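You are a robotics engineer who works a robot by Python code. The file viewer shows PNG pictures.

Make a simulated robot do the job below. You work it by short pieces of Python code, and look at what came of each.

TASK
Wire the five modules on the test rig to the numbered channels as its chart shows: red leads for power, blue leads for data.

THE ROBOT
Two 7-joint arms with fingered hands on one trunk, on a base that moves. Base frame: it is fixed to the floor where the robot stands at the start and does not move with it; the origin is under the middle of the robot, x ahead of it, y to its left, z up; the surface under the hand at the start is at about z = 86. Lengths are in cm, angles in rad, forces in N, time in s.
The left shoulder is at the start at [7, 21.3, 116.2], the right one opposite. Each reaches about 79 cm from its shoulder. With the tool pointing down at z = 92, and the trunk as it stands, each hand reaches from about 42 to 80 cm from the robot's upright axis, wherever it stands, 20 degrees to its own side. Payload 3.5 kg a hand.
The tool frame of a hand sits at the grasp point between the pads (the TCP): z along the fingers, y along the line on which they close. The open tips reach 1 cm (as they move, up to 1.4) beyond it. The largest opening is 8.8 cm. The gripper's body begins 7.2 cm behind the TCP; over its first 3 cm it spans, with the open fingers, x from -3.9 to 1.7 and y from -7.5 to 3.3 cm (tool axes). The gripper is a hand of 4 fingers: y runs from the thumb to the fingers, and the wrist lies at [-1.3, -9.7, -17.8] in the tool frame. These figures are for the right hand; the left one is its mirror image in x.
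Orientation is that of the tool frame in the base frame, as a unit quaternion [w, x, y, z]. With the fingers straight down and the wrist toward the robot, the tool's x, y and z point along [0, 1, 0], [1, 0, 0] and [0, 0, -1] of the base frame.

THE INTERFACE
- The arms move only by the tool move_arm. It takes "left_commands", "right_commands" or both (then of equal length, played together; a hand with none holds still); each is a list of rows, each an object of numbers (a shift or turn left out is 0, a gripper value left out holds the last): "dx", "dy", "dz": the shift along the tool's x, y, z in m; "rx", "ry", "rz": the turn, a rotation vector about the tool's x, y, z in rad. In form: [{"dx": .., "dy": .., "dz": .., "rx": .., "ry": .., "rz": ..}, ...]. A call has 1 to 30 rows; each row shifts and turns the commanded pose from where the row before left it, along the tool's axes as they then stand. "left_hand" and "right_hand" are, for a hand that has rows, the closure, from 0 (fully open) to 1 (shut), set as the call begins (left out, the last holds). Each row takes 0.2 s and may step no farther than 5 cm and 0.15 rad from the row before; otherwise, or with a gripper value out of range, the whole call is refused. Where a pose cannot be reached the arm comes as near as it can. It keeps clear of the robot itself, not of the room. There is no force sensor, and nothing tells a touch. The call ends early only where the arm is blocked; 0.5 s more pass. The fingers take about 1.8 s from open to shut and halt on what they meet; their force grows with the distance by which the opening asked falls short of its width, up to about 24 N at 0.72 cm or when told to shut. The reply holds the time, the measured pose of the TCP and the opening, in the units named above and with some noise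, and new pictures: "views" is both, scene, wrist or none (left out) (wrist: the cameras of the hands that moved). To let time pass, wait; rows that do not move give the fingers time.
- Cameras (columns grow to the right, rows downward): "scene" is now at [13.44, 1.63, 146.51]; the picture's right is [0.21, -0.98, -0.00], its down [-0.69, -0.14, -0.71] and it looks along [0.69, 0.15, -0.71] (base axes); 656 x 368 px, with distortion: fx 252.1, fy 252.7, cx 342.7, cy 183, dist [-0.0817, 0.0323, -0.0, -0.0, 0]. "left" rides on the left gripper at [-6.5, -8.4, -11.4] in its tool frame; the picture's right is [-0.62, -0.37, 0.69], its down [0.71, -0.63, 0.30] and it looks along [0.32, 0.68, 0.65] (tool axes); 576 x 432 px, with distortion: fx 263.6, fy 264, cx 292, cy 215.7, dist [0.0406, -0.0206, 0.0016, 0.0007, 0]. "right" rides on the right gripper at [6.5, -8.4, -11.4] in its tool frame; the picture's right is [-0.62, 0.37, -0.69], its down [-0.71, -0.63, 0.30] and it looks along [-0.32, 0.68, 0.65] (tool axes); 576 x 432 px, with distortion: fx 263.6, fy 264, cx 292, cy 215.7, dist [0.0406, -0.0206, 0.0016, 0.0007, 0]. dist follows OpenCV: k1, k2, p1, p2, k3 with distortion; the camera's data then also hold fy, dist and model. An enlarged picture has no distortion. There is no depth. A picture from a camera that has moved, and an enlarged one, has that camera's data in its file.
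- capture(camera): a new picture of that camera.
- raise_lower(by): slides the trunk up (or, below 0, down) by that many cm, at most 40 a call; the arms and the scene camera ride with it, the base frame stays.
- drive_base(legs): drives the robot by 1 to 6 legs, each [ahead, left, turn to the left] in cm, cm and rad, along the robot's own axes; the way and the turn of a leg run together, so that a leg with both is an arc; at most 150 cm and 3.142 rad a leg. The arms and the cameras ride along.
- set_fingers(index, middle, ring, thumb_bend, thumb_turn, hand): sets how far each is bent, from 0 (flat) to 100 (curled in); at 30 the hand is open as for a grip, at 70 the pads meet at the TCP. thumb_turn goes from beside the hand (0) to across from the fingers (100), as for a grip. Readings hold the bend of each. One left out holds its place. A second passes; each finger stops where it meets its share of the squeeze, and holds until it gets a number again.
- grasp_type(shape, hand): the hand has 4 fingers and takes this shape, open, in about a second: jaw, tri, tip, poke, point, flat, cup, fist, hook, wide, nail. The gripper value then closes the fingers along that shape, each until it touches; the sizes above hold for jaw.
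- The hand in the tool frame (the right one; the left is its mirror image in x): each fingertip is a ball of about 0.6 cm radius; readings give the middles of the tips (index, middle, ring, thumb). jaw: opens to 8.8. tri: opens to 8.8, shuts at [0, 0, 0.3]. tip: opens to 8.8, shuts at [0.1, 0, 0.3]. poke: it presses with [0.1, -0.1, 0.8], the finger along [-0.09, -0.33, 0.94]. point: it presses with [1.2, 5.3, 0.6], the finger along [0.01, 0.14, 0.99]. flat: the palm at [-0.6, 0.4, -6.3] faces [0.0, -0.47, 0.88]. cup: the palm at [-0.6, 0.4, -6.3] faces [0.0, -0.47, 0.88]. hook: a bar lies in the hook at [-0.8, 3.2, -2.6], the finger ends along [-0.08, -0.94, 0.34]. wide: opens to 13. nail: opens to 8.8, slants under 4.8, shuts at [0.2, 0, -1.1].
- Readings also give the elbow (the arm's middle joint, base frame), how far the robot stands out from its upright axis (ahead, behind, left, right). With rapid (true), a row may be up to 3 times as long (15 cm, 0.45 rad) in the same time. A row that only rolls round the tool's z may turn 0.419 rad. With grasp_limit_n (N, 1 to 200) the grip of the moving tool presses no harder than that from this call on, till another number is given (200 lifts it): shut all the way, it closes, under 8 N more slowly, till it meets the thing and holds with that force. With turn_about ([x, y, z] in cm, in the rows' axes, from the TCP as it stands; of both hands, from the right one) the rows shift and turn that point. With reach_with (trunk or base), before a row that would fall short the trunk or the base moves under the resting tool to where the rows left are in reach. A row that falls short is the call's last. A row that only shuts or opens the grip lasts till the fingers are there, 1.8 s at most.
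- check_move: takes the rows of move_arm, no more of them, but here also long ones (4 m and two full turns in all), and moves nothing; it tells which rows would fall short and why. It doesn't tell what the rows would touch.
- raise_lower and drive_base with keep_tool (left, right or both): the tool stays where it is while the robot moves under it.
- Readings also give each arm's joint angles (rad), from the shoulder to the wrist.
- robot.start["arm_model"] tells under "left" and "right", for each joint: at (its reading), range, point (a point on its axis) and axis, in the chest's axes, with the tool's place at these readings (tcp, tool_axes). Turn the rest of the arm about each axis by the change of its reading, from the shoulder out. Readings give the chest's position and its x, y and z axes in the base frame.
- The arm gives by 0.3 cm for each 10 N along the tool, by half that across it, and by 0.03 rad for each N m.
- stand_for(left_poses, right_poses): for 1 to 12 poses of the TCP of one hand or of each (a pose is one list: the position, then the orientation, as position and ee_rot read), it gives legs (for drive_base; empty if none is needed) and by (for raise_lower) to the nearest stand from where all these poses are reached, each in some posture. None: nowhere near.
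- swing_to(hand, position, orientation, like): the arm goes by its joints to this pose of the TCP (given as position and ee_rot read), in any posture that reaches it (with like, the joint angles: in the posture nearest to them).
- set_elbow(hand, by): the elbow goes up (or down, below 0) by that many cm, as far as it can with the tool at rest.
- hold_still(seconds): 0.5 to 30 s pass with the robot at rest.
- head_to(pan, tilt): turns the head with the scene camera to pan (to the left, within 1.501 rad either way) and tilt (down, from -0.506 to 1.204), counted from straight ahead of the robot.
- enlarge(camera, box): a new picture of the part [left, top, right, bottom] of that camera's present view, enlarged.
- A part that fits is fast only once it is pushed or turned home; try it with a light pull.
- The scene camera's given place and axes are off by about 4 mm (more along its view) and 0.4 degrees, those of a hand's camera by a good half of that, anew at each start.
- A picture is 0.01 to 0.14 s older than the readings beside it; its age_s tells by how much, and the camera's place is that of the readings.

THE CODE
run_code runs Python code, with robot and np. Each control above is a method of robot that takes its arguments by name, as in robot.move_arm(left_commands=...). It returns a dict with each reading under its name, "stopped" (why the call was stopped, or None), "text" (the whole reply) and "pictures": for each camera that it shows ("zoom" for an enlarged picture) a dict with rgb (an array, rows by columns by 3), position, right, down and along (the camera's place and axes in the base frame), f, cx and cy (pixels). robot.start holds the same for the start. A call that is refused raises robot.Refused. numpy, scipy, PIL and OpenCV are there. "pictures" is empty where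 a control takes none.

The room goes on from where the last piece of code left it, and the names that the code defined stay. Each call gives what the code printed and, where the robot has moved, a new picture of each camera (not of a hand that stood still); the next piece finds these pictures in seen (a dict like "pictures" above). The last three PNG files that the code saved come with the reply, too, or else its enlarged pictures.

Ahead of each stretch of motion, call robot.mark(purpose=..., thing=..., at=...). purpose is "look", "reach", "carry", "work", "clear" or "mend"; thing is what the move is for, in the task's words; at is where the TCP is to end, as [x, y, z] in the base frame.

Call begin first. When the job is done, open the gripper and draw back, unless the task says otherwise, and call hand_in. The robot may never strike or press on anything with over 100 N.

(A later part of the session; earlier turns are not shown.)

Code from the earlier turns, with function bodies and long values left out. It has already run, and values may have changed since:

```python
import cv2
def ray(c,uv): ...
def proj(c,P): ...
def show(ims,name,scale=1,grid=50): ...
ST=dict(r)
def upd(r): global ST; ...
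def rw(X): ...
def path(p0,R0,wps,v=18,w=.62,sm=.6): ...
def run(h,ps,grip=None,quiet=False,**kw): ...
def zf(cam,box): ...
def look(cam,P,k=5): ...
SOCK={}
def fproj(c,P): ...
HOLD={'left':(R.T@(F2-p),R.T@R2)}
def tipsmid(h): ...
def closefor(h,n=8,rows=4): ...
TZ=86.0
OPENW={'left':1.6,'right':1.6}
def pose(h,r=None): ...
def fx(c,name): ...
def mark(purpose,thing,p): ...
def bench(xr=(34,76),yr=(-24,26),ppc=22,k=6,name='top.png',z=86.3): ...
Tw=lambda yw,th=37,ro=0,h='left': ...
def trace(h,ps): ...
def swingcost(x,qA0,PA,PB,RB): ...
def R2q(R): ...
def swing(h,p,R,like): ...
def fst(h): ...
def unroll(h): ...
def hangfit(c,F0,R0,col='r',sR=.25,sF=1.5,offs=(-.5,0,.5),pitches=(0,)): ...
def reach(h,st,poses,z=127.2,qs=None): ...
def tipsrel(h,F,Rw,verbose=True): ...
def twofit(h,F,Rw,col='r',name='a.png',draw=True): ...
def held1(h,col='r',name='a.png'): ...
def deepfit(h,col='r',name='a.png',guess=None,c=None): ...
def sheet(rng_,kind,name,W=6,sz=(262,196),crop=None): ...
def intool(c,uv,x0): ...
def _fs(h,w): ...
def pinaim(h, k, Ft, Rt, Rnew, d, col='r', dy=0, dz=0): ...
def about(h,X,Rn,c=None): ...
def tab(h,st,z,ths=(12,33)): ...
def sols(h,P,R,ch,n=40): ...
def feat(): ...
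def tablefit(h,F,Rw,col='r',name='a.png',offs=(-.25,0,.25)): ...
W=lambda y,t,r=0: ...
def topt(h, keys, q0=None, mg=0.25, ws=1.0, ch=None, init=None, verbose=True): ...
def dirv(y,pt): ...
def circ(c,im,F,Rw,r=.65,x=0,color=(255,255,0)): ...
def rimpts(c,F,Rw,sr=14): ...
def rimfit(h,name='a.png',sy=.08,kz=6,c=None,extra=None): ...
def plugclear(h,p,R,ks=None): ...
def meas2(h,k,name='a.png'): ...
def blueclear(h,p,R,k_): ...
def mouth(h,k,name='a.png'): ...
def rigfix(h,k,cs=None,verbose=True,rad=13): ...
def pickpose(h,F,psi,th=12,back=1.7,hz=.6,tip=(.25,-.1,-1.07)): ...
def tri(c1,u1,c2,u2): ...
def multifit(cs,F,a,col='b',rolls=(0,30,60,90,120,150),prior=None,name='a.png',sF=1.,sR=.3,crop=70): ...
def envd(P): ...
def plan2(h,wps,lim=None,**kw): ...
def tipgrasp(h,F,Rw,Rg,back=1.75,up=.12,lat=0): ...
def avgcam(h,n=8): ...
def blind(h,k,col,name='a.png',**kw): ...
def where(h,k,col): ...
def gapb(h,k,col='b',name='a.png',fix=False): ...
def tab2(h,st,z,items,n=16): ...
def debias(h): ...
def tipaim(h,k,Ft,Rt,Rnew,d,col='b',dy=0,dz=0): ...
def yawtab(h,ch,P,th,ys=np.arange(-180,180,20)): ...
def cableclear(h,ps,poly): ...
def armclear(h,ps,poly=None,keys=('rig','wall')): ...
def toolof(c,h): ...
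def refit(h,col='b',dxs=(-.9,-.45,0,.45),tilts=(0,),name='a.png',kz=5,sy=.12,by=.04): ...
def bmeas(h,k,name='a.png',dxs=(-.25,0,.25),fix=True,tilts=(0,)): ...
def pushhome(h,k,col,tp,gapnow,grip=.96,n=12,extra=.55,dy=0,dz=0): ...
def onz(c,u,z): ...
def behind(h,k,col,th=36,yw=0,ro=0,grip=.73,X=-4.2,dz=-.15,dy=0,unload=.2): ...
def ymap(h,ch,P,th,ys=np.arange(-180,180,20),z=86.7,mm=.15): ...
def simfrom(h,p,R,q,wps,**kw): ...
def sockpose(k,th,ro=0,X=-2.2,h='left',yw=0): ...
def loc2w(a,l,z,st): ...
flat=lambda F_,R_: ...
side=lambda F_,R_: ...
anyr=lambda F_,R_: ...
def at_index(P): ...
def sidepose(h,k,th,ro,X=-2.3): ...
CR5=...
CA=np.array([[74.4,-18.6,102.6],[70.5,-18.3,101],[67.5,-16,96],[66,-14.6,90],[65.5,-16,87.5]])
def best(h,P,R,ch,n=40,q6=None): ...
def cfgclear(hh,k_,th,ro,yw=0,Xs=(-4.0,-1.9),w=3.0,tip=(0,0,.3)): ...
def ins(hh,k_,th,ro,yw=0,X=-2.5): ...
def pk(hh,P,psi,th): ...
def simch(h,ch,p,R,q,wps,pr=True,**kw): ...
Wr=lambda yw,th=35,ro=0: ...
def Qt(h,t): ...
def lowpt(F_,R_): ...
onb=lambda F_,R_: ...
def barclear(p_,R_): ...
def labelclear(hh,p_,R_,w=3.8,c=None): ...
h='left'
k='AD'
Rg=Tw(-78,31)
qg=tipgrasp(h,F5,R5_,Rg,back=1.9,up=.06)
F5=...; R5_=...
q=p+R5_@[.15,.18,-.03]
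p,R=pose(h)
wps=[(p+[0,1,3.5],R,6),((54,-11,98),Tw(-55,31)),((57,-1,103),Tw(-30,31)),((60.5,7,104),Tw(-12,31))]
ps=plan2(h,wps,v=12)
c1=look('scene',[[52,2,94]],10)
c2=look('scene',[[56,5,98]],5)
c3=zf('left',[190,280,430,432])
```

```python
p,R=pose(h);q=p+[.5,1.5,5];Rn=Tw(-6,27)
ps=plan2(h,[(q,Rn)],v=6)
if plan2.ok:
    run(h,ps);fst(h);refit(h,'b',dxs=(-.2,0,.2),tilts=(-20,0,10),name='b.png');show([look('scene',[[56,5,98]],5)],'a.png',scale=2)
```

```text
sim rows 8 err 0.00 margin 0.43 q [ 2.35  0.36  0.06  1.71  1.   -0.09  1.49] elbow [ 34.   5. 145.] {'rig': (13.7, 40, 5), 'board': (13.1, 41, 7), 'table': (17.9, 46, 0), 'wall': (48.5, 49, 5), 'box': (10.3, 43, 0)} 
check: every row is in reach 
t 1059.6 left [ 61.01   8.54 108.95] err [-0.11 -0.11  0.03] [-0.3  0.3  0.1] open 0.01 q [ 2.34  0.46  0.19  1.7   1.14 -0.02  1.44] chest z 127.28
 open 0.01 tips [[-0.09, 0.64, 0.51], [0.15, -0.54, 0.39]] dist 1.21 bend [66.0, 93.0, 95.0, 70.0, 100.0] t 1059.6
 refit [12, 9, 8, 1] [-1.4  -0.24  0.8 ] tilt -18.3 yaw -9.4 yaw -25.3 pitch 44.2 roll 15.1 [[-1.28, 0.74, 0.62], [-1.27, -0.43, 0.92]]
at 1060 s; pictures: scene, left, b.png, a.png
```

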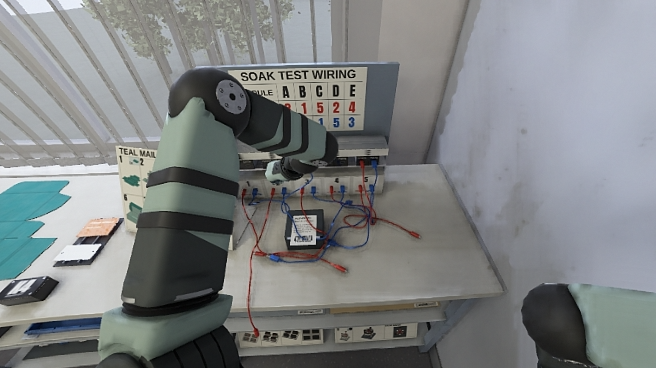

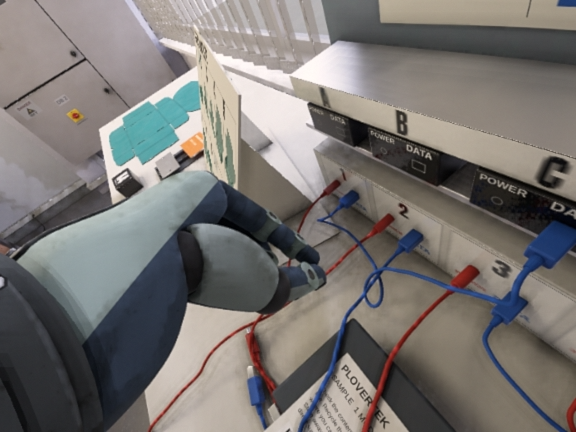

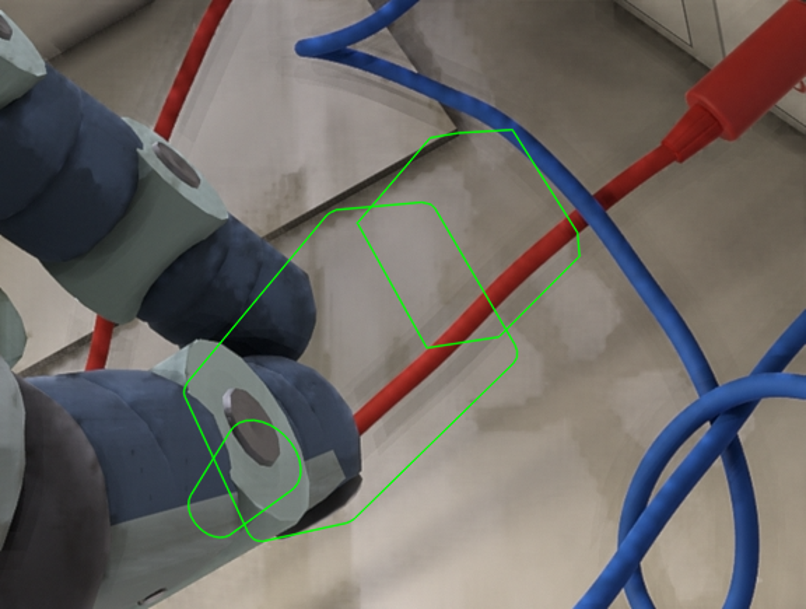

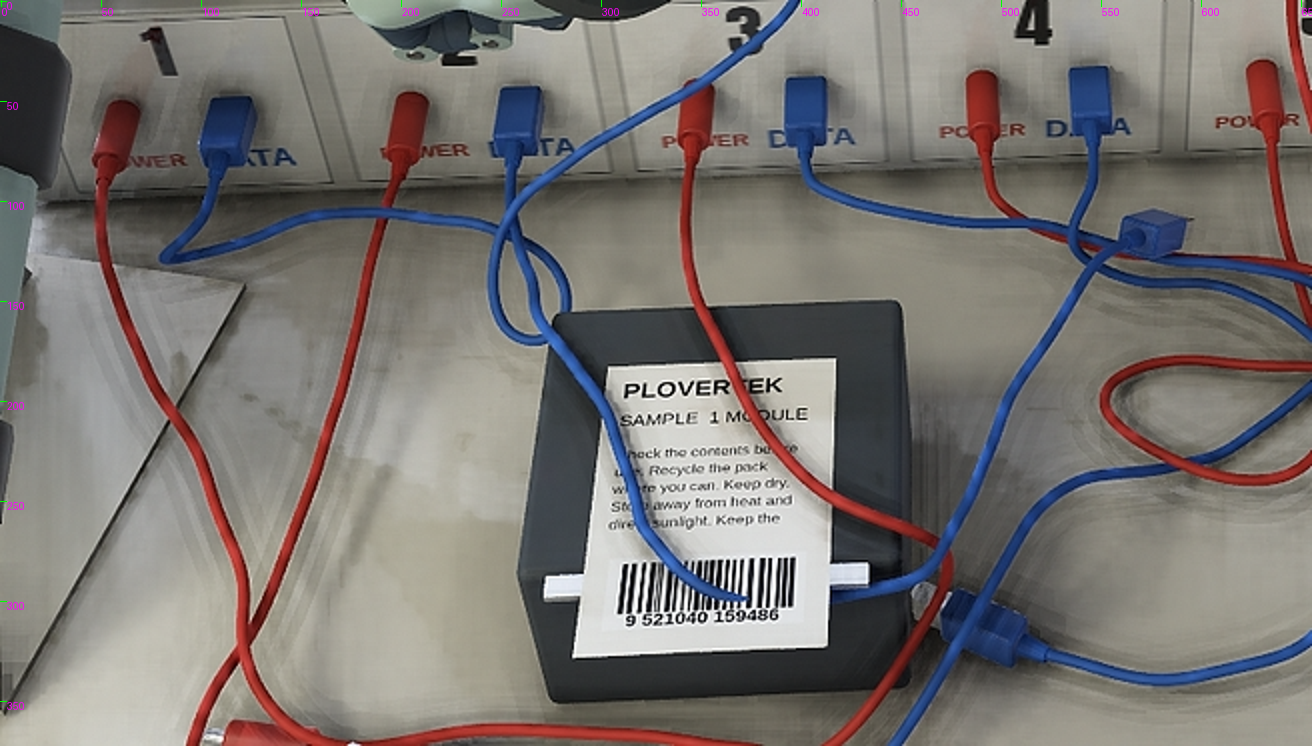

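```python
c1=look('scene',[[68,-8,88]],12);c2=look('scene',[[52,2,94]],10);show([c1,c2],'a.png',scale=1.2)
cs=bench((44,80),(-22,14),ppc=26,name='top.png')
```

```text
at 1060 s; pictures: a.png, top.png
```

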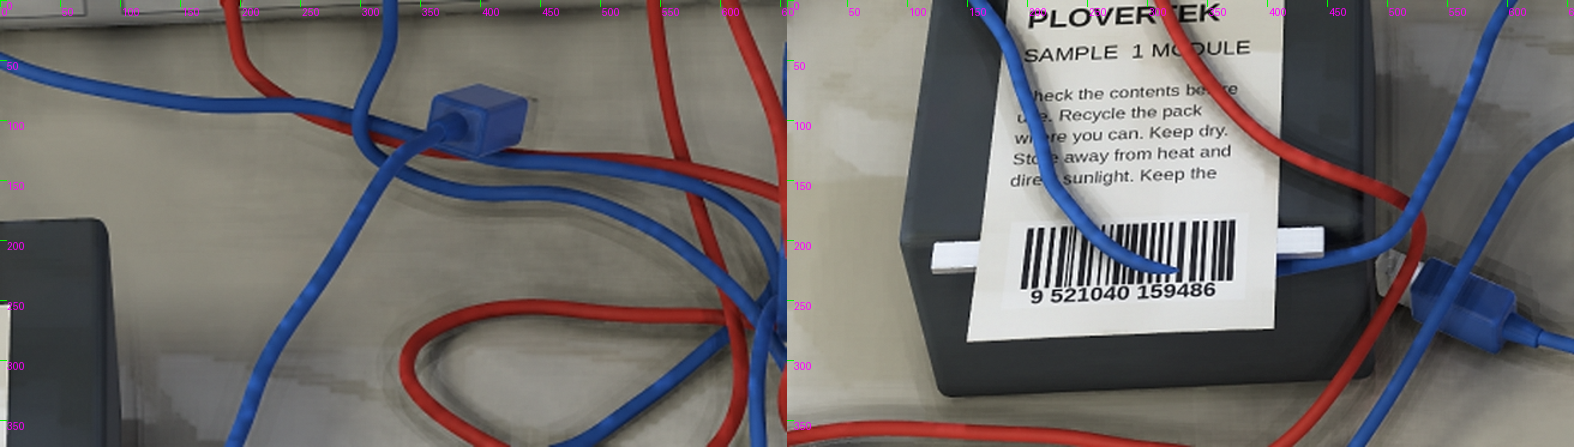

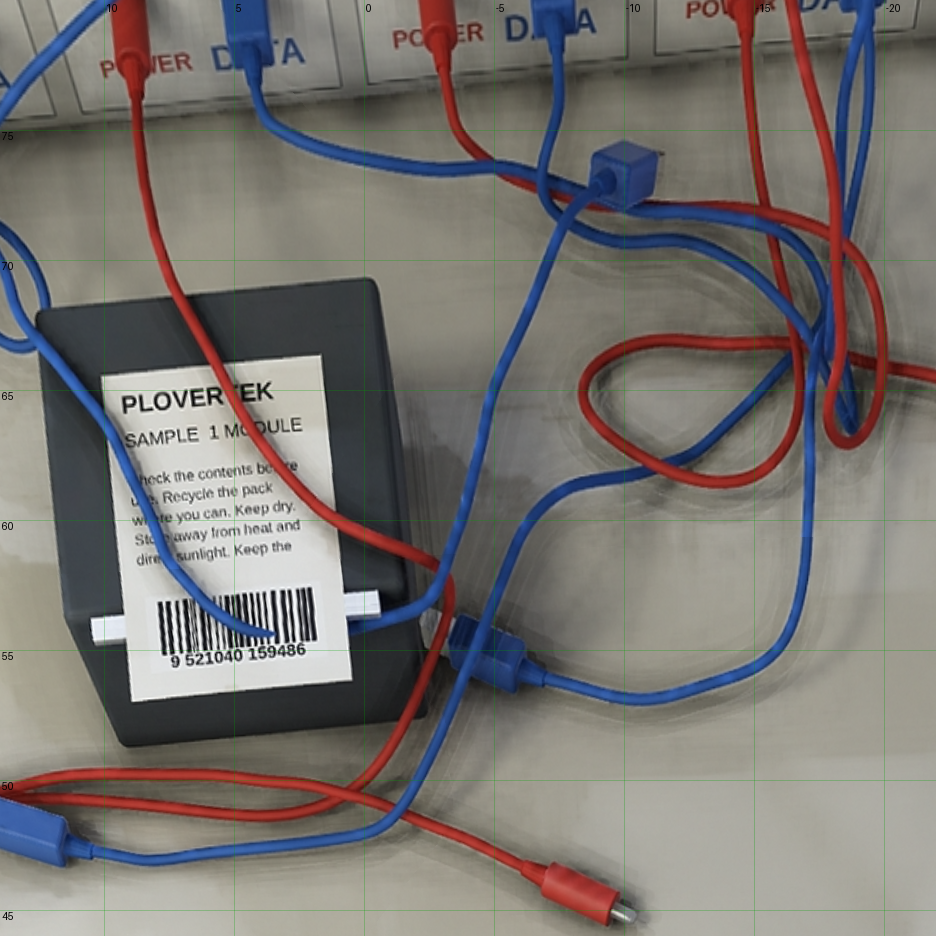

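```python
mark('mend','blue lead from channel 2: take its cable to free it from the label',[65,-5.3,91])
r=upd(robot.grasp_type(shape='nail',hand=h));OPENW[h]=2.2
Rg=Tw(-15,24);q=np.array([63.3,-4.8,97.5])
ps=plan2(h,[((61.5,0,104),Tw(-10,25)),(q,Rg,10)],v=14);trace(h,ps);print(cableclear(h,ps,CR5),cableclear(h,ps,CA))
if plan2.ok:
    run(h,ps+[ps[-1]],grip=.80,grasp_limit_n=8);fst(h)
    cl=zf('left',[200,130,440,330]);c1=look('scene',[[64,-5,90]],7);show([cl,c1],'a.png',scale=1.3)
```

```text
sim rows 11 err 0.00 margin 0.35 q [ 1.9   0.1   0.19  1.3   0.95 -0.17  1.51] elbow [ 37.  -5. 134.] {'rig': (12.2, 41, 9), 'board': (12.8, 42, 0), 'table': (11.8, 46, 10), 'wall': (37.2, 49, 10), 'box': (4.4, 46, 10)} 
check: every row is in reach 
0.35/4 0.38/4 0.40/4 0.42/4 0.44/4 0.46/4 0.48/4 0.50/4 0.51/4 0.50/1 0.50/1
(9.9, 44, 10) (9.4, 44, 10)
t 1063.5 left [63.23 -4.91 97.56] err [-0.07 -0.11  0.06] [ 0.  -0.4 -0.1] open 1.87 q [ 1.89  0.17  0.31  1.29  1.05 -0.09  1.45] chest z 127.3
 open 1.87 tips [[-0.23, 1.58, -1.17], [-0.19, -1.55, -1.16]] dist 3.13 bend [72.0, 93.0, 95.0, 50.0, 100.0] t 1063.5
at 1064 s; pictures: scene, left, a.png
```

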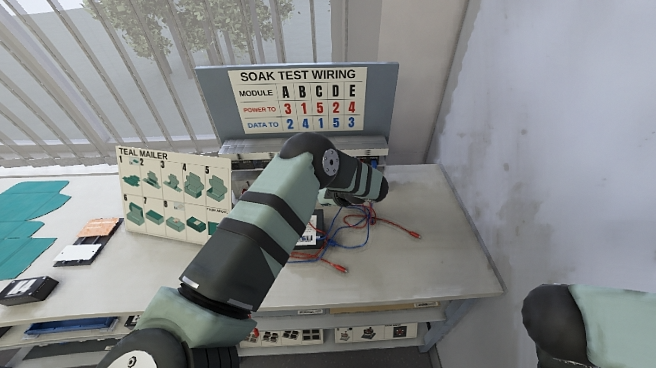

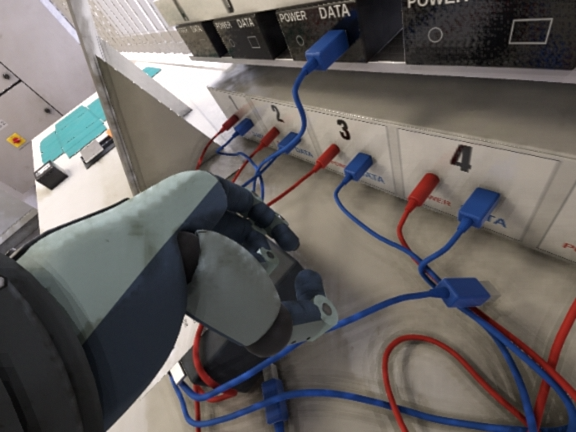

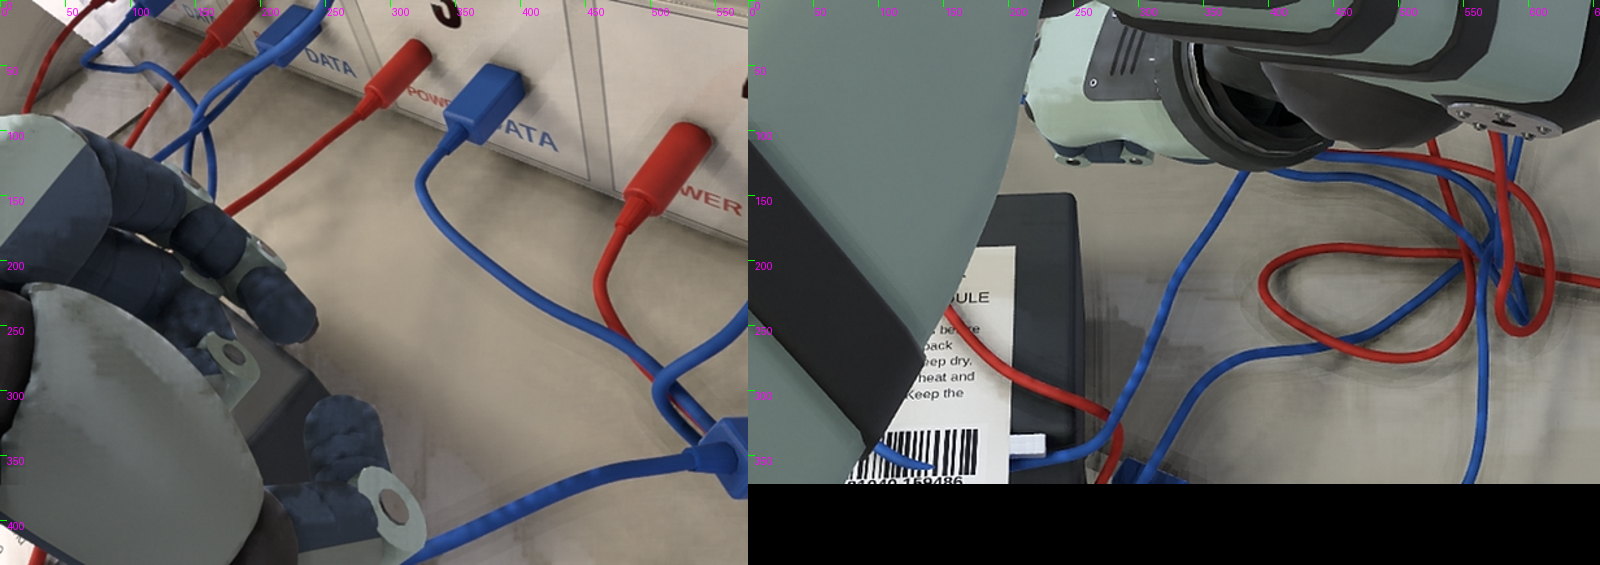

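```python
cL=zf('left',[300,230,510,388]);cP=look('left',[[70,-9.5,88]],6)
# rays of the scene map points of this cable (z=86.3 map) against the hand camera's curve
cam0=cs[0]['position'];M=np.array([[72.7,-8.8],[71.5,-7.8],[69,-6.6],[66,-5.2],[63,-4.4],[60,-3.7]])
b_=cL['rgb'].astype(int);mk=(b_[...,2]-b_[...,0]>45)
for m in M:
    P0=np.array([*m,86.3]);zs=np.arange(86.3,95,.05);Ps=P0+(cam0-P0)*((zs-86.3)/(cam0[2]-86.3))[:,None];u=np.round(proj(cL,Ps)).astype(int);ok=(u[:,0]>=0)&(u[:,0]<mk.shape[1])&(u[:,1]>=0)&(u[:,1]<mk.shape[0])
    hit=np.zeros(len(zs),bool);hit[ok]=mk[u[ok,1],u[ok,0]];idx=np.where(hit)[0];gr=np.split(idx,np.where(np.diff(idx)>1)[0]+1)
    print(m,[Ps[g].mean(0).round(2).tolist() for g in gr if len(g)])
show([cL,cP],'a.png',scale=1.3)
```

```text
[72.7 -8.8] [[68.72, -8.88, 90.65]]
[71.5 -7.8] [[70.38, -7.84, 87.55], [69.32, -7.88, 88.72], [65.13, -8.03, 93.4]]
[69.  -6.6] [[63.76, -6.9, 92.37], [63.39, -6.92, 92.8], [63.22, -6.93, 93.0], [63.0, -6.95, 93.25], [62.79, -6.96, 93.5], [62.4, -6.98, 93.95]]
[66.  -5.2] []
[63.  -4.4] [[62.59, -4.44, 86.82]]
[60.  -3.7] []
at 1064 s; pictures: a.png
```

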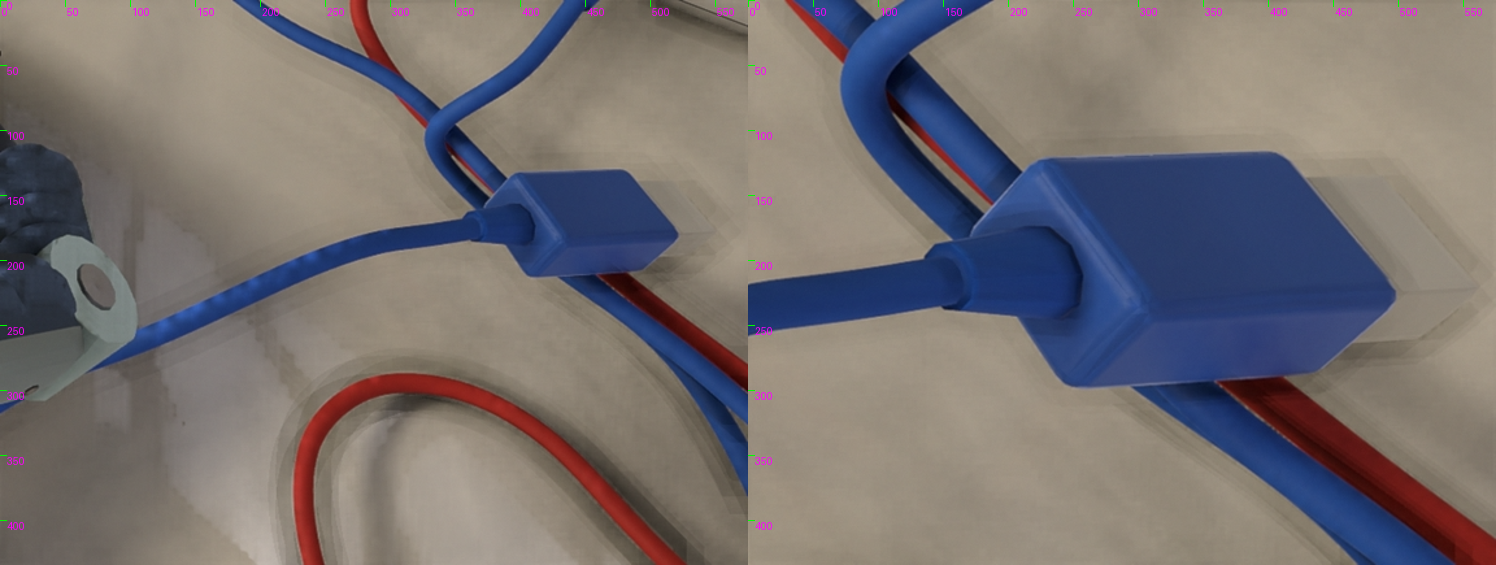

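```python
def mapray(m,c_,u):
    o,d=ray(c_,u);P0=np.array([*m,86.3]);d2=(P0-cam0)/np.linalg.norm(P0-cam0);t=np.linalg.lstsq(np.array([d,-d2]).T,cam0-o,rcond=None)[0];a,b=o+d*t[0],cam0+d2*t[1];return ((a+b)/2).round(2),round(float(np.linalg.norm(a-b)),2)
print(mapray((72.75,-8.75),cL,(358,174)))
Pr=mapray((72.75,-8.75),cL,(358,174))[0]
a=np.array([.85,-.35,-.35]);F5,R5_=multifit([cP],Pr+a/np.linalg.norm(a)*3.8,a,name='a.png',sF=1.5,sR=.5)
print(F5-R5_[:,0]*3.8)
cF=fx(robot.capture(camera='left')['pictures']['left'],'left')
for m,u in (((69,-6.6),(385,303)),((66,-5.2),(345,320)),((63,-4.4),(310,338)),((60,-3.7),(260,368))):
    P0=np.array([*m,86.3]);zs=np.arange(88,97,.05);Ps=P0+(cam0-P0)*((zs-86.3)/(cam0[2]-86.3))[:,None];uu=fproj(cF,Ps)
    curve=np.array([[432,294],[405,298],[380,306],[345,321],[310,339],[270,361],[235,383],[205,397]],float);cv_=np.concatenate([np.linspace(a_,b_,30) for a_,b_ in zip(curve[:-1],curve[1:])])
    d=np.linalg.norm(uu[:,None]-cv_[None],axis=2).min(1);print(m,Ps[d.argmin()].round(2),d.min().round(1))
```

```text
(array([67.83, -8.93, 91.63]), 0.16)
  138 [ 70.71 -10.57  89.13] yaw -29 pitch -34 roll -8
  138 [ 70.71 -10.57  89.12] yaw -29 pitch -34 roll -7
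  137 [ 70.72 -10.57  89.12] yaw -29 pitch -34 roll -8
[67.98  -9.031 91.269]
(69, -6.6) [62.57 -6.97 93.75] 2.3
(66, -5.2) [62.76 -5.47 90.25] 5.7
(63, -4.4) [61.68 -4.54 88.  ] 2.2
(60, -3.7) [56.61 -4.12 90.9 ] 0.1
at 1064 s; pictures: a.png
```

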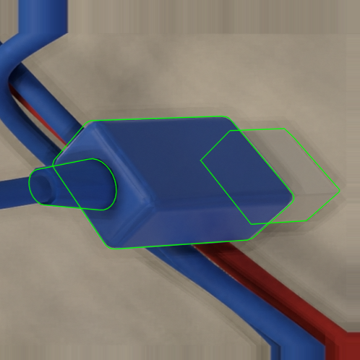

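```python
pts=[onz(c2,u,93.95) for u in ((207,150),(222,180),(250,207),(285,222),(322,226))];print(np.round(pts,2).tolist(),'label right edge',onz(c2,(408,222),93.75).round(2),'bar',onz(c2,(447,192),93.5).round(2))
Pc=np.array(pts[1])*.6+np.array(pts[2])*.4;psi=40
qg,Rg=pickpose(h,Pc,psi,th=11,back=0,hz=93.75-TZ+.55);print(Pc,qg)
ps=plan2(h,[((58,0,100.5),Tw(10,16)),(qg+[0,0,2.6],Rg,8)],v=14);trace(h,ps)
if plan2.ok:
    mark('mend','blue lead from channel 2: slide its cable off the label',qg)
    run(h,ps+[ps[-1]],grip=.83);fst(h)
    cl=look(h,[Pc+[0,-1,0]],2.8);c1=look('scene',[[52,2,94]],10);show([cl,c1],'a.png',scale=1.3)
```

```text
[[53.03, 6.07, 93.95], [51.94, 5.41, 93.95], [50.99, 4.38, 93.95], [50.5, 3.23, 93.95], [50.42, 2.08, 93.95]] label right edge [50.82 -0.48 93.75] bar [52.14 -1.51 93.5 ]
[51.558  4.997 93.95 ] [51.462  5.047 93.202]
sim rows 13 err 0.00 margin 0.30 q [ 1.9   0.22  0.14  1.32  1.06 -0.84  2.  ] elbow [ 38.  -2. 134.] {'rig': (12.4, 41, 0), 'board': (19.3, 42, 11), 'table': (10.2, 40, 12), 'wall': (36.8, 49, 1), 'box': (2.6, 40, 11)} 
check: every row is in reach 
0.42/4 0.40/4 0.36/4 0.32/4 0.30/4 0.30/4 0.31/4 0.32/4 0.34/4 0.36/4 0.37/4 0.39/4 0.40/4
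t 1066.4 left [51.65  5.08 95.84] err [0.19 0.03 0.04] [-0.1  0.1 -0.1] open 1.49 q [ 1.87  0.28  0.26  1.28  1.22 -0.76  1.91] chest z 127.41
 open 1.49 tips [[-0.21, 1.37, -0.95], [-0.18, -1.38, -1.24]] dist 2.77 bend [72.0, 93.0, 95.0, 50.0, 100.0] t 1066.4
at 1066 s; pictures: scene, left, a.png
```

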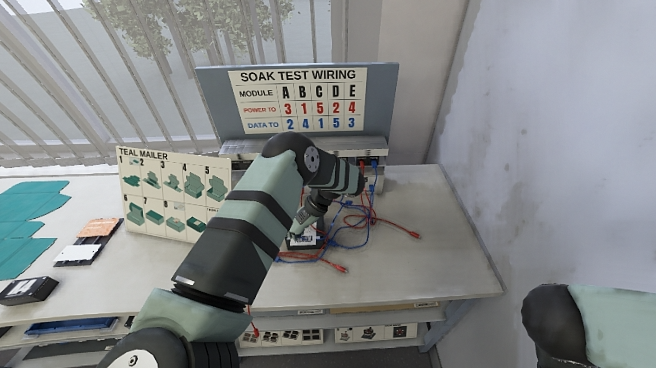

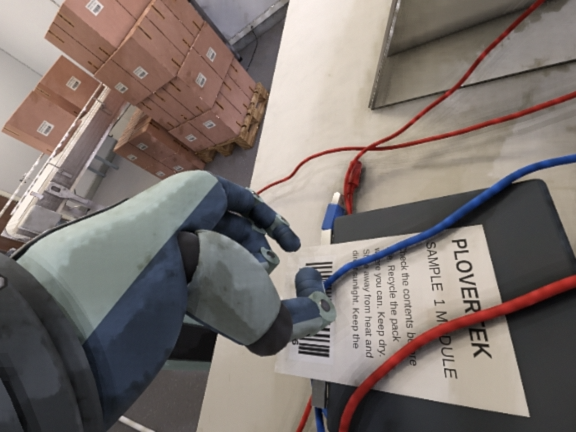

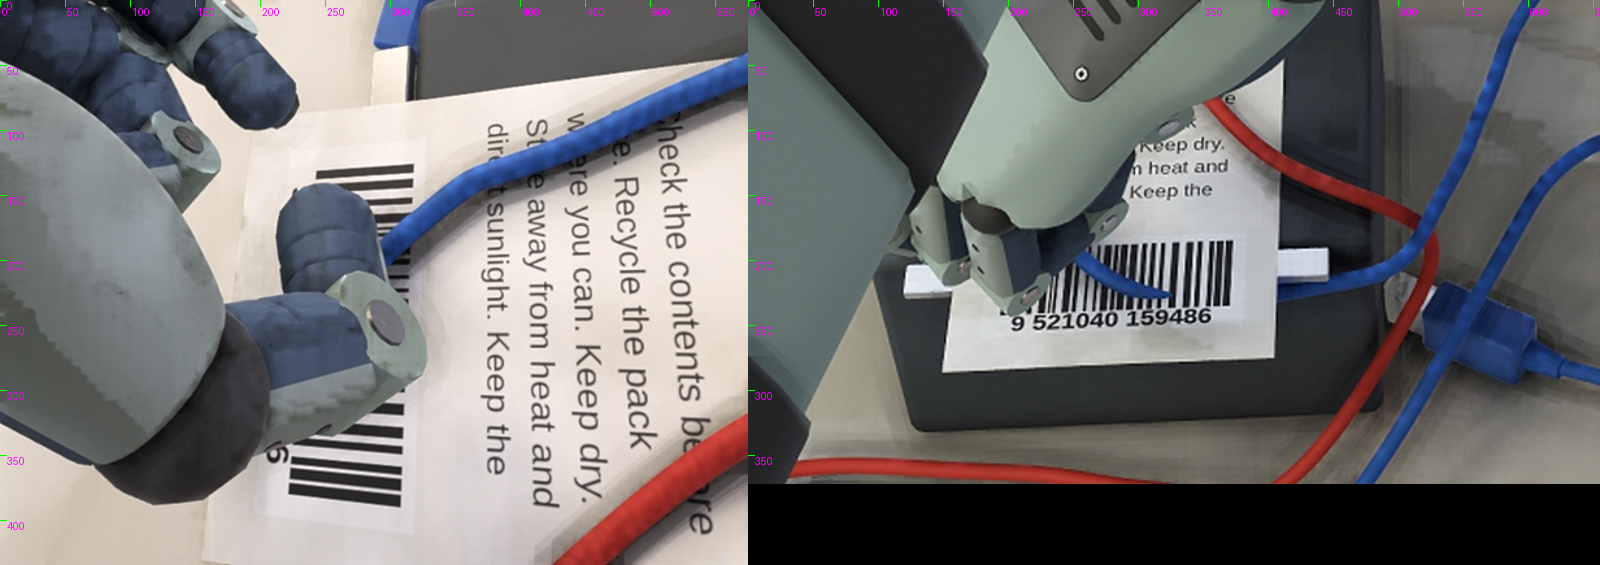

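```python
print(tri(cl,(318,126),c2,(198,191)),tri(cl,(310,388),c2,(373,183)),tri(cl,(288,39),c2,(121,225)))
for z in (93.75,93.95): print([onz(cl,u,z).round(2).tolist() for u in ((296,190),(325,163),(365,137),(420,118),(480,92))])
print(tipsmid(h))
```

```text
(array([51.758,  6.186, 93.578]), np.float64(0.034391650217250685)) (array([52.341,  0.852, 93.524]), np.float64(0.07297514631217904)) (array([50.519,  8.409, 93.461]), np.float64(0.1734072642360504))
[[51.52, 4.68, 93.75], [52.15, 5.31, 93.75], [53.02, 5.92, 93.75], [54.21, 6.35, 93.75], [55.41, 6.91, 93.75]]
[[51.64, 4.63, 93.95], [52.25, 5.26, 93.95], [53.12, 5.86, 93.95], [54.29, 6.29, 93.95], [55.48, 6.84, 93.95]]
[51.642  5.065 96.952]
at 1066 s; pictures: none, as the robot has not moved
```

```python
p,R=pose(h);m=tipsmid(h);q=p+np.array([52.15,5.3,94.1])-m
run(h,path(p,R,[(q+[0,0,.8],R,4),(q,R,1.5)],sm=.3)+[(q,R)]);fst(h);print(tipsmid(h))
closefor(h,5,5);fst(h);print(tipsmid(h))
cl=look(h,[Pc+[0,-1,0]],2.8);c1=look('scene',[[52,2,94]],10);show([cl,c1],'a.png',scale=1.3)
```

```text
t 1068.3 left [52.1  5.3 93. ] err [-0.06 -0.01  0.01] [0.  0.  0.1] open 1.58 q [ 1.78  0.27  0.25  1.19  1.18 -0.76  1.91] chest z 127.42
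 open 1.58 tips [[-0.23, 1.28, -1.06], [-0.28, -1.48, -1.23]] dist 2.77 bend [72.0, 93.0, 95.0, 50.0, 100.0] t 1068.3
[52.191  5.244 94.172]
t 1069.9 open 0.0 [-0.26  0.41 -1.02 -0.12 -0.87 -1.2 ]
 open 0.0 tips [[-0.26, 0.41, -1.02], [-0.12, -0.87, -1.2]] dist 1.30 bend [76.0, 94.0, 96.0, 50.0, 100.0] t 1069.9
[52.211  5.078 94.176]
at 1070 s; pictures: scene, left, a.png
```

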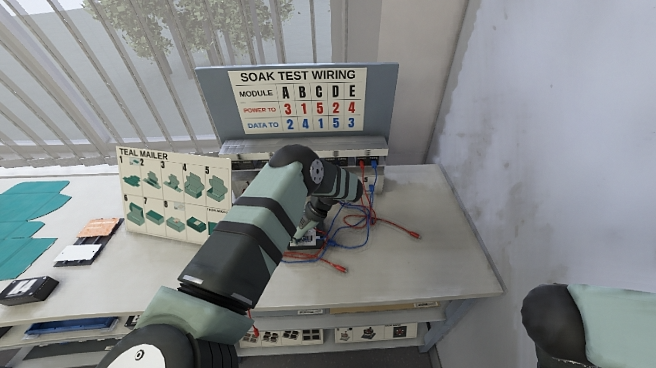

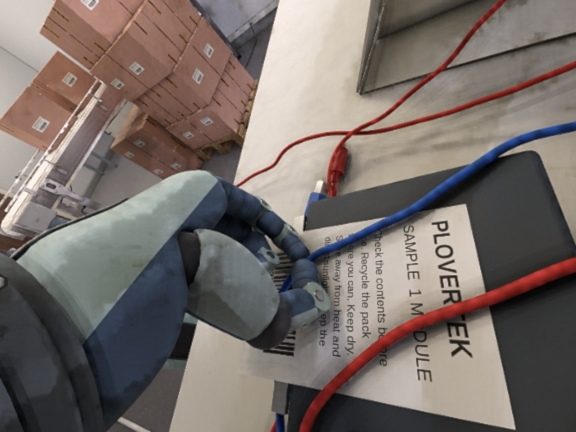

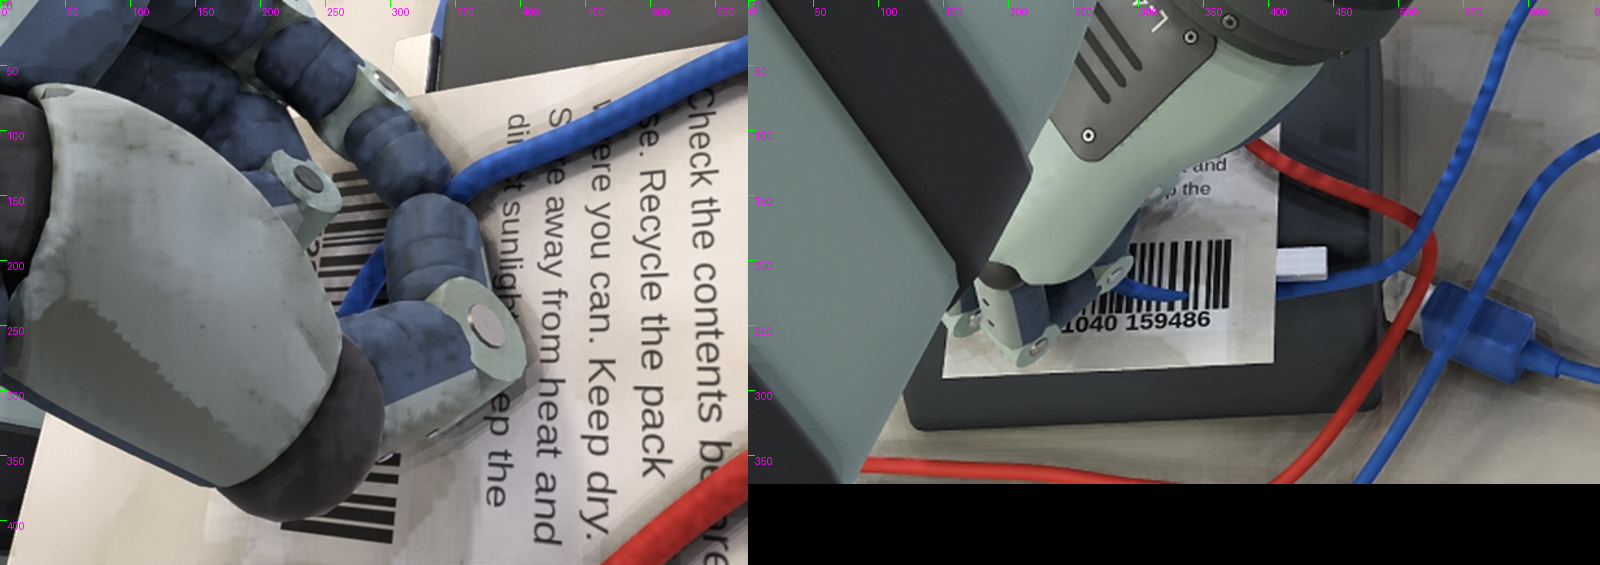

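```python
p,R=pose(h);q=p+[.35,-4.3,.15]
run(h,[(p,R)]*2+path(p,R,[(p+[0,-.3,.15],R),(q,R)],v=2.2,sm=.3),grip=1.0,grasp_limit_n=1.5);fst(h);print(tipsmid(h))
cl=look(h,[tipsmid(h)+[-1,-1,0]],2.8);c1=look('scene',[[52,0,94]],10);show([cl,c1],'a.png',scale=1.3)
```

```text
t 1073.1 left [52.62  1.19 93.11] err [ 0.19  0.22 -0.09] [-0.1 -0.   0. ] open 0.0 q [ 1.72  0.15  0.22  1.04  1.21 -0.89  1.88] chest z 127.35
 open 0.0 tips [[-0.31, 0.33, -1.06], [-0.3, -0.82, -1.15]] dist 1.15 bend [76.0, 95.0, 97.0, 52.0, 100.0] t 1073.1
[52.849  1.057 94.252]
at 1073 s; pictures: scene, left, a.png
```

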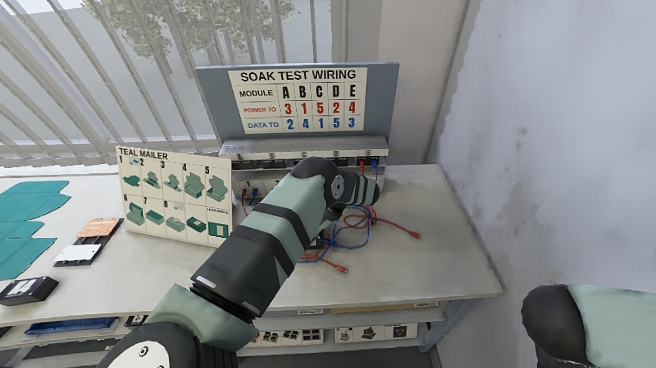

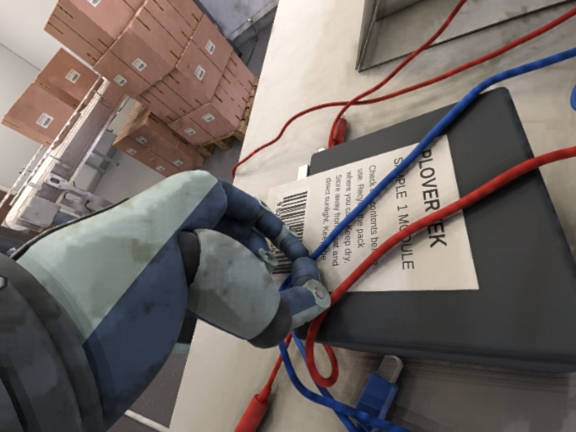

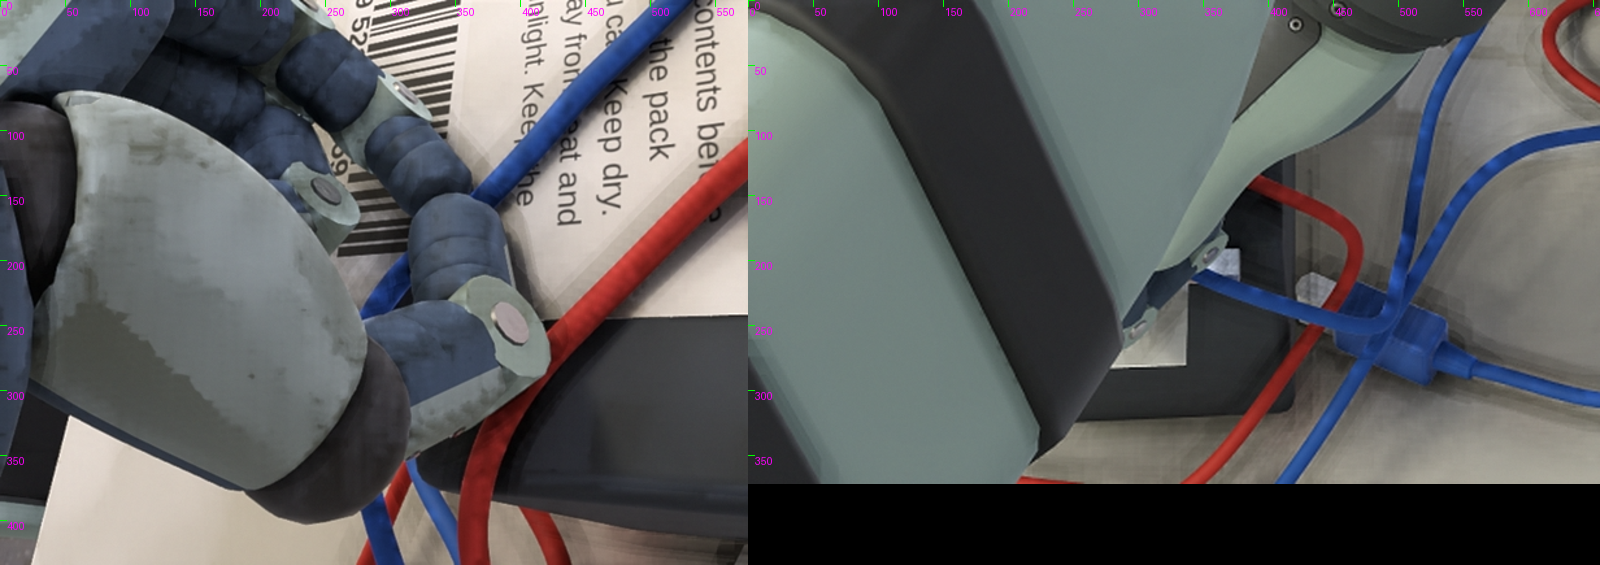

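```python
p,R=pose(h);q=p+[2.6,-1.8,1.3]
run(h,path(p,R,[(p+[.2,-.6,1.0],R),(q,R)],v=3,sm=.3));fst(h);print(tipsmid(h))
cl=look(h,[tipsmid(h)+[-1,-1,0]],2.2);c1=look('scene',[[60,-6,92]],4.5);show([cl,c1],'a.png',scale=1.3)
```

```text
t 1076.1 left [55.01 -0.59 94.34] err [-0.21  0.02 -0.07] [0. 0. 0.] open 0.0 q [ 1.64  0.02  0.01  0.81  1.17 -1.15  1.8 ] chest z 127.46
 open 0.0 tips [[-0.27, 0.26, -1.13], [-0.21, -0.82, -1.25]] dist 1.09 bend [76.0, 95.0, 97.0, 52.0, 100.0] t 1076.1
[55.2   -0.801 95.553]
at 1076 s; pictures: scene, left, a.png
```

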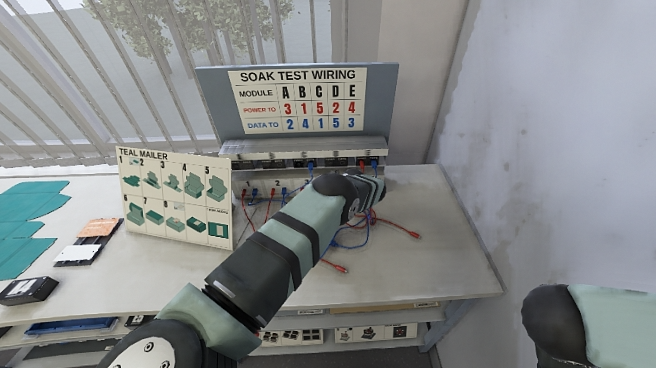

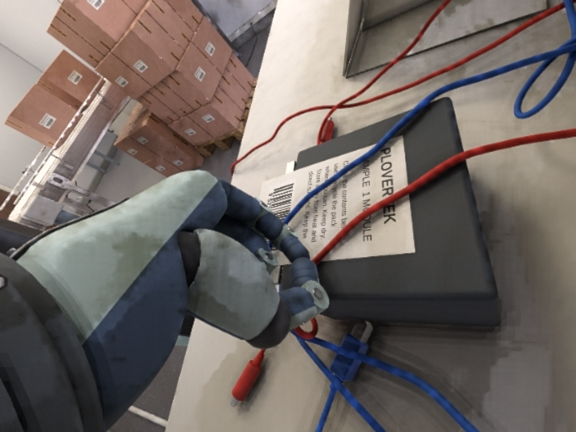

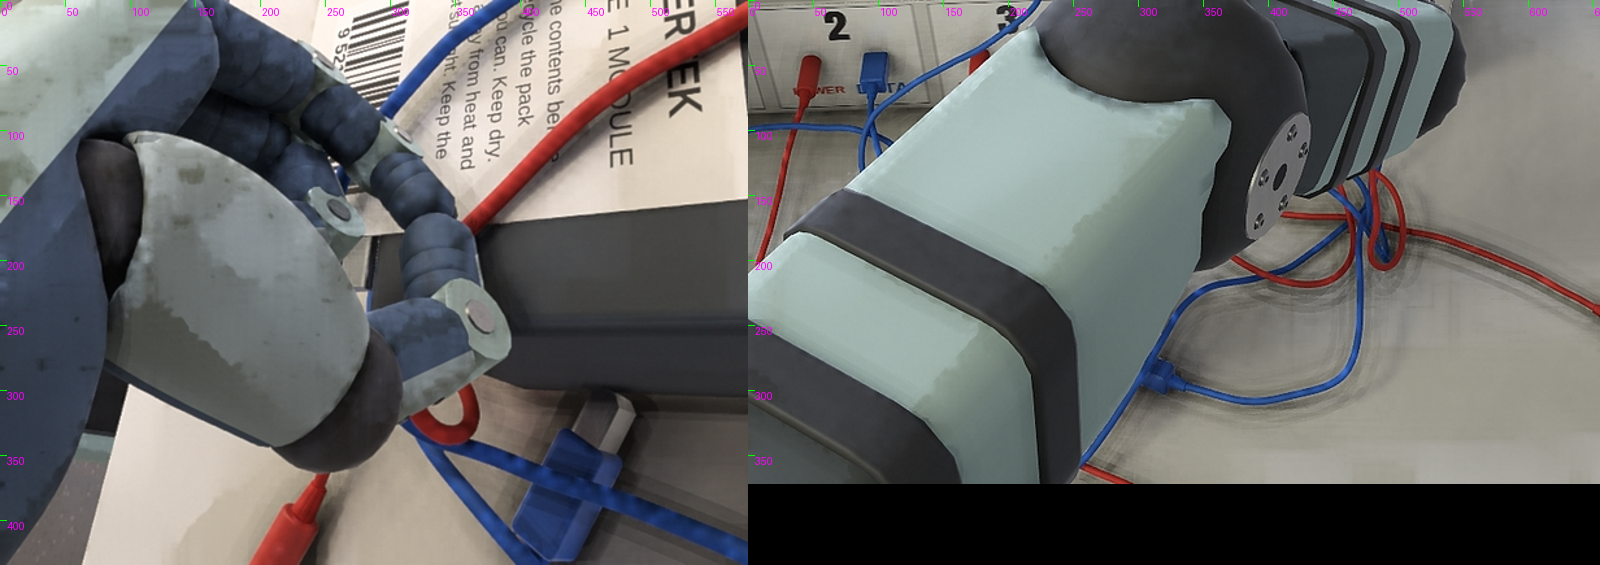

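```python
q=np.array([64.5,-7.2,98]);Rg=Tw(-25,20)
ps=plan2(h,[((58,-2.5,98.5),Tw(20,14)),(q,Rg,10)],v=12,w=.7);trace(h,ps);print(cableclear(h,ps,CR5),cableclear(h,ps,CA))
if plan2.ok:
    mark('reach','blue lead from channel 2: second plug',[69,-10,90])
    run(h,ps+[ps[-1]],grip=.8,grasp_limit_n=10)
    c1=look('scene',[[52,1,94]],10);cP=look('left',[[69,-10,89]],2.5);show([cP,c1],'a.png',scale=1.3)
```

```text
sim rows 12 err 0.00 margin 0.35 q [ 1.91  0.01  0.05  1.26  0.75 -0.26  1.41] elbow [ 35.  -7. 135.] {'rig': (9.8, 36, 0), 'board': (23.9, 42, 0), 'table': (8.9, 40, 0), 'wall': (34.8, 49, 4), 'box': (1.2, 40, 0)} 
check: every row is in reach 
0.35/4 0.38/4 0.38/1 0.37/1 0.36/1 0.36/1 0.36/1 0.37/1 0.38/1 0.40/1 0.41/1 0.42/1
(7.8, 44, 11) (7.7, 44, 11)
t 1079.6 left [64.47 -7.27 98.05] err [-0.03 -0.07  0.05] [ 0.   0.  -0.3] open 1.8 q [ 1.93  0.01  0.04  1.29  0.74 -0.25  1.43] chest z 127.61
at 1080 s; pictures: scene, left, a.png
```

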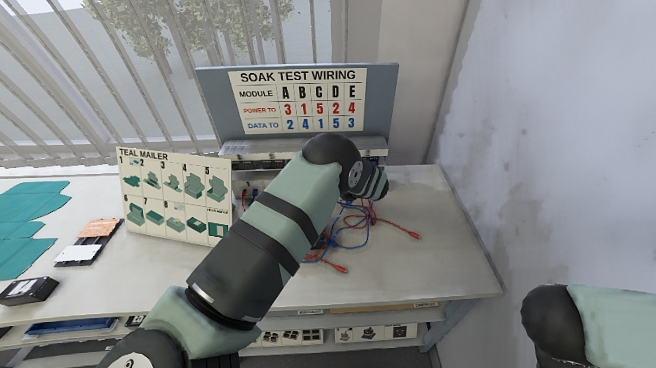

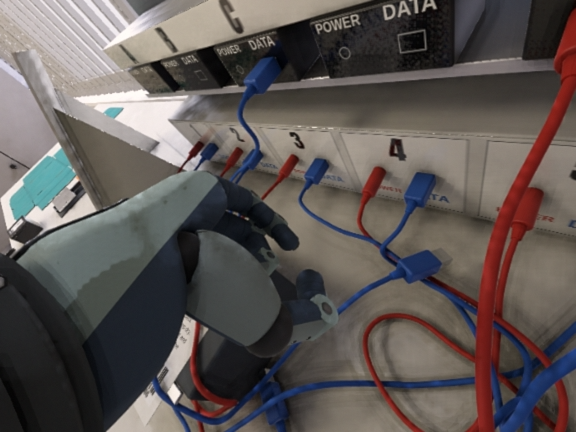

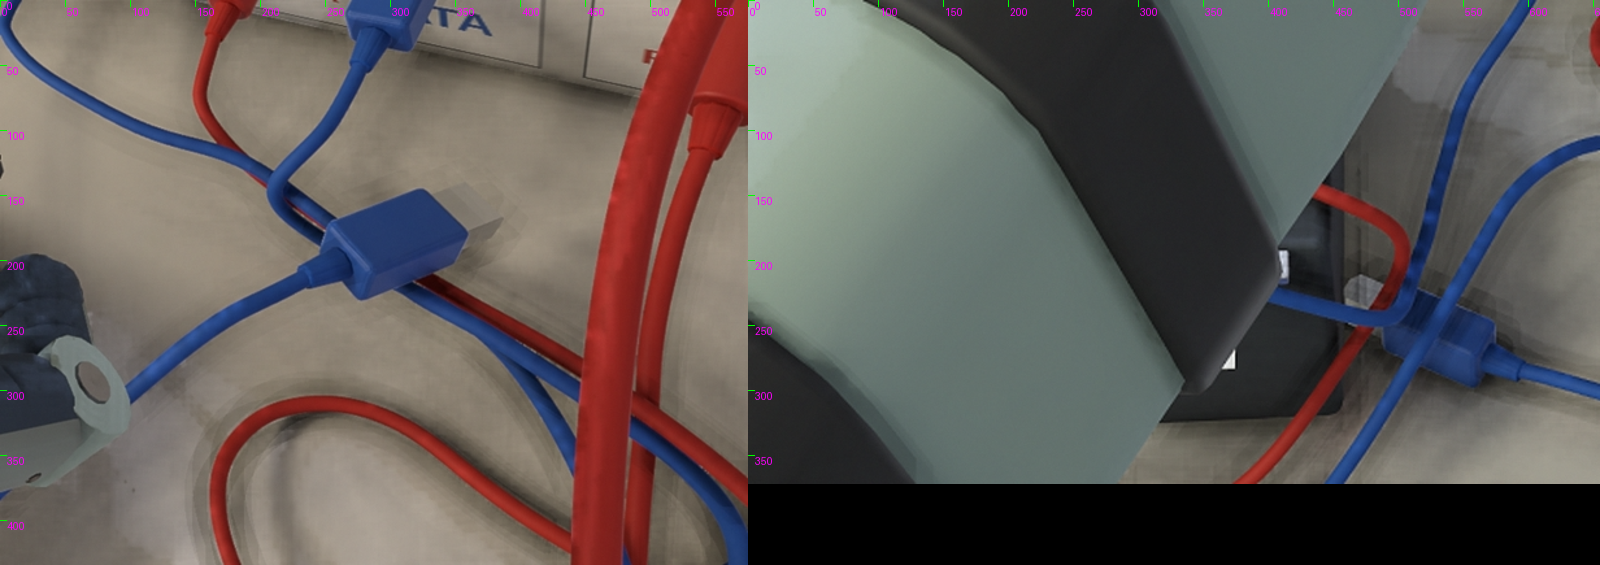

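```python
cz=zf('left',[115,345,235,432]);cP=look('left',[[69.5,-10,89.7]],5)
F5,R5_=multifit([cP],F5,R5_[:,0],rolls=(0,-15),name=None,sF=1.5,sR=.5);show([cz,cv2.resize(multifit.ims[0],(418,418))],'a.png',scale=1.5)
```

```text
122 [ 70.98 -10.56  89.12] yaw -26 pitch -25 roll -3
  119 [ 70.97 -10.57  89.15] yaw -26 pitch -25 roll -2
at 1080 s; pictures: a.png
```

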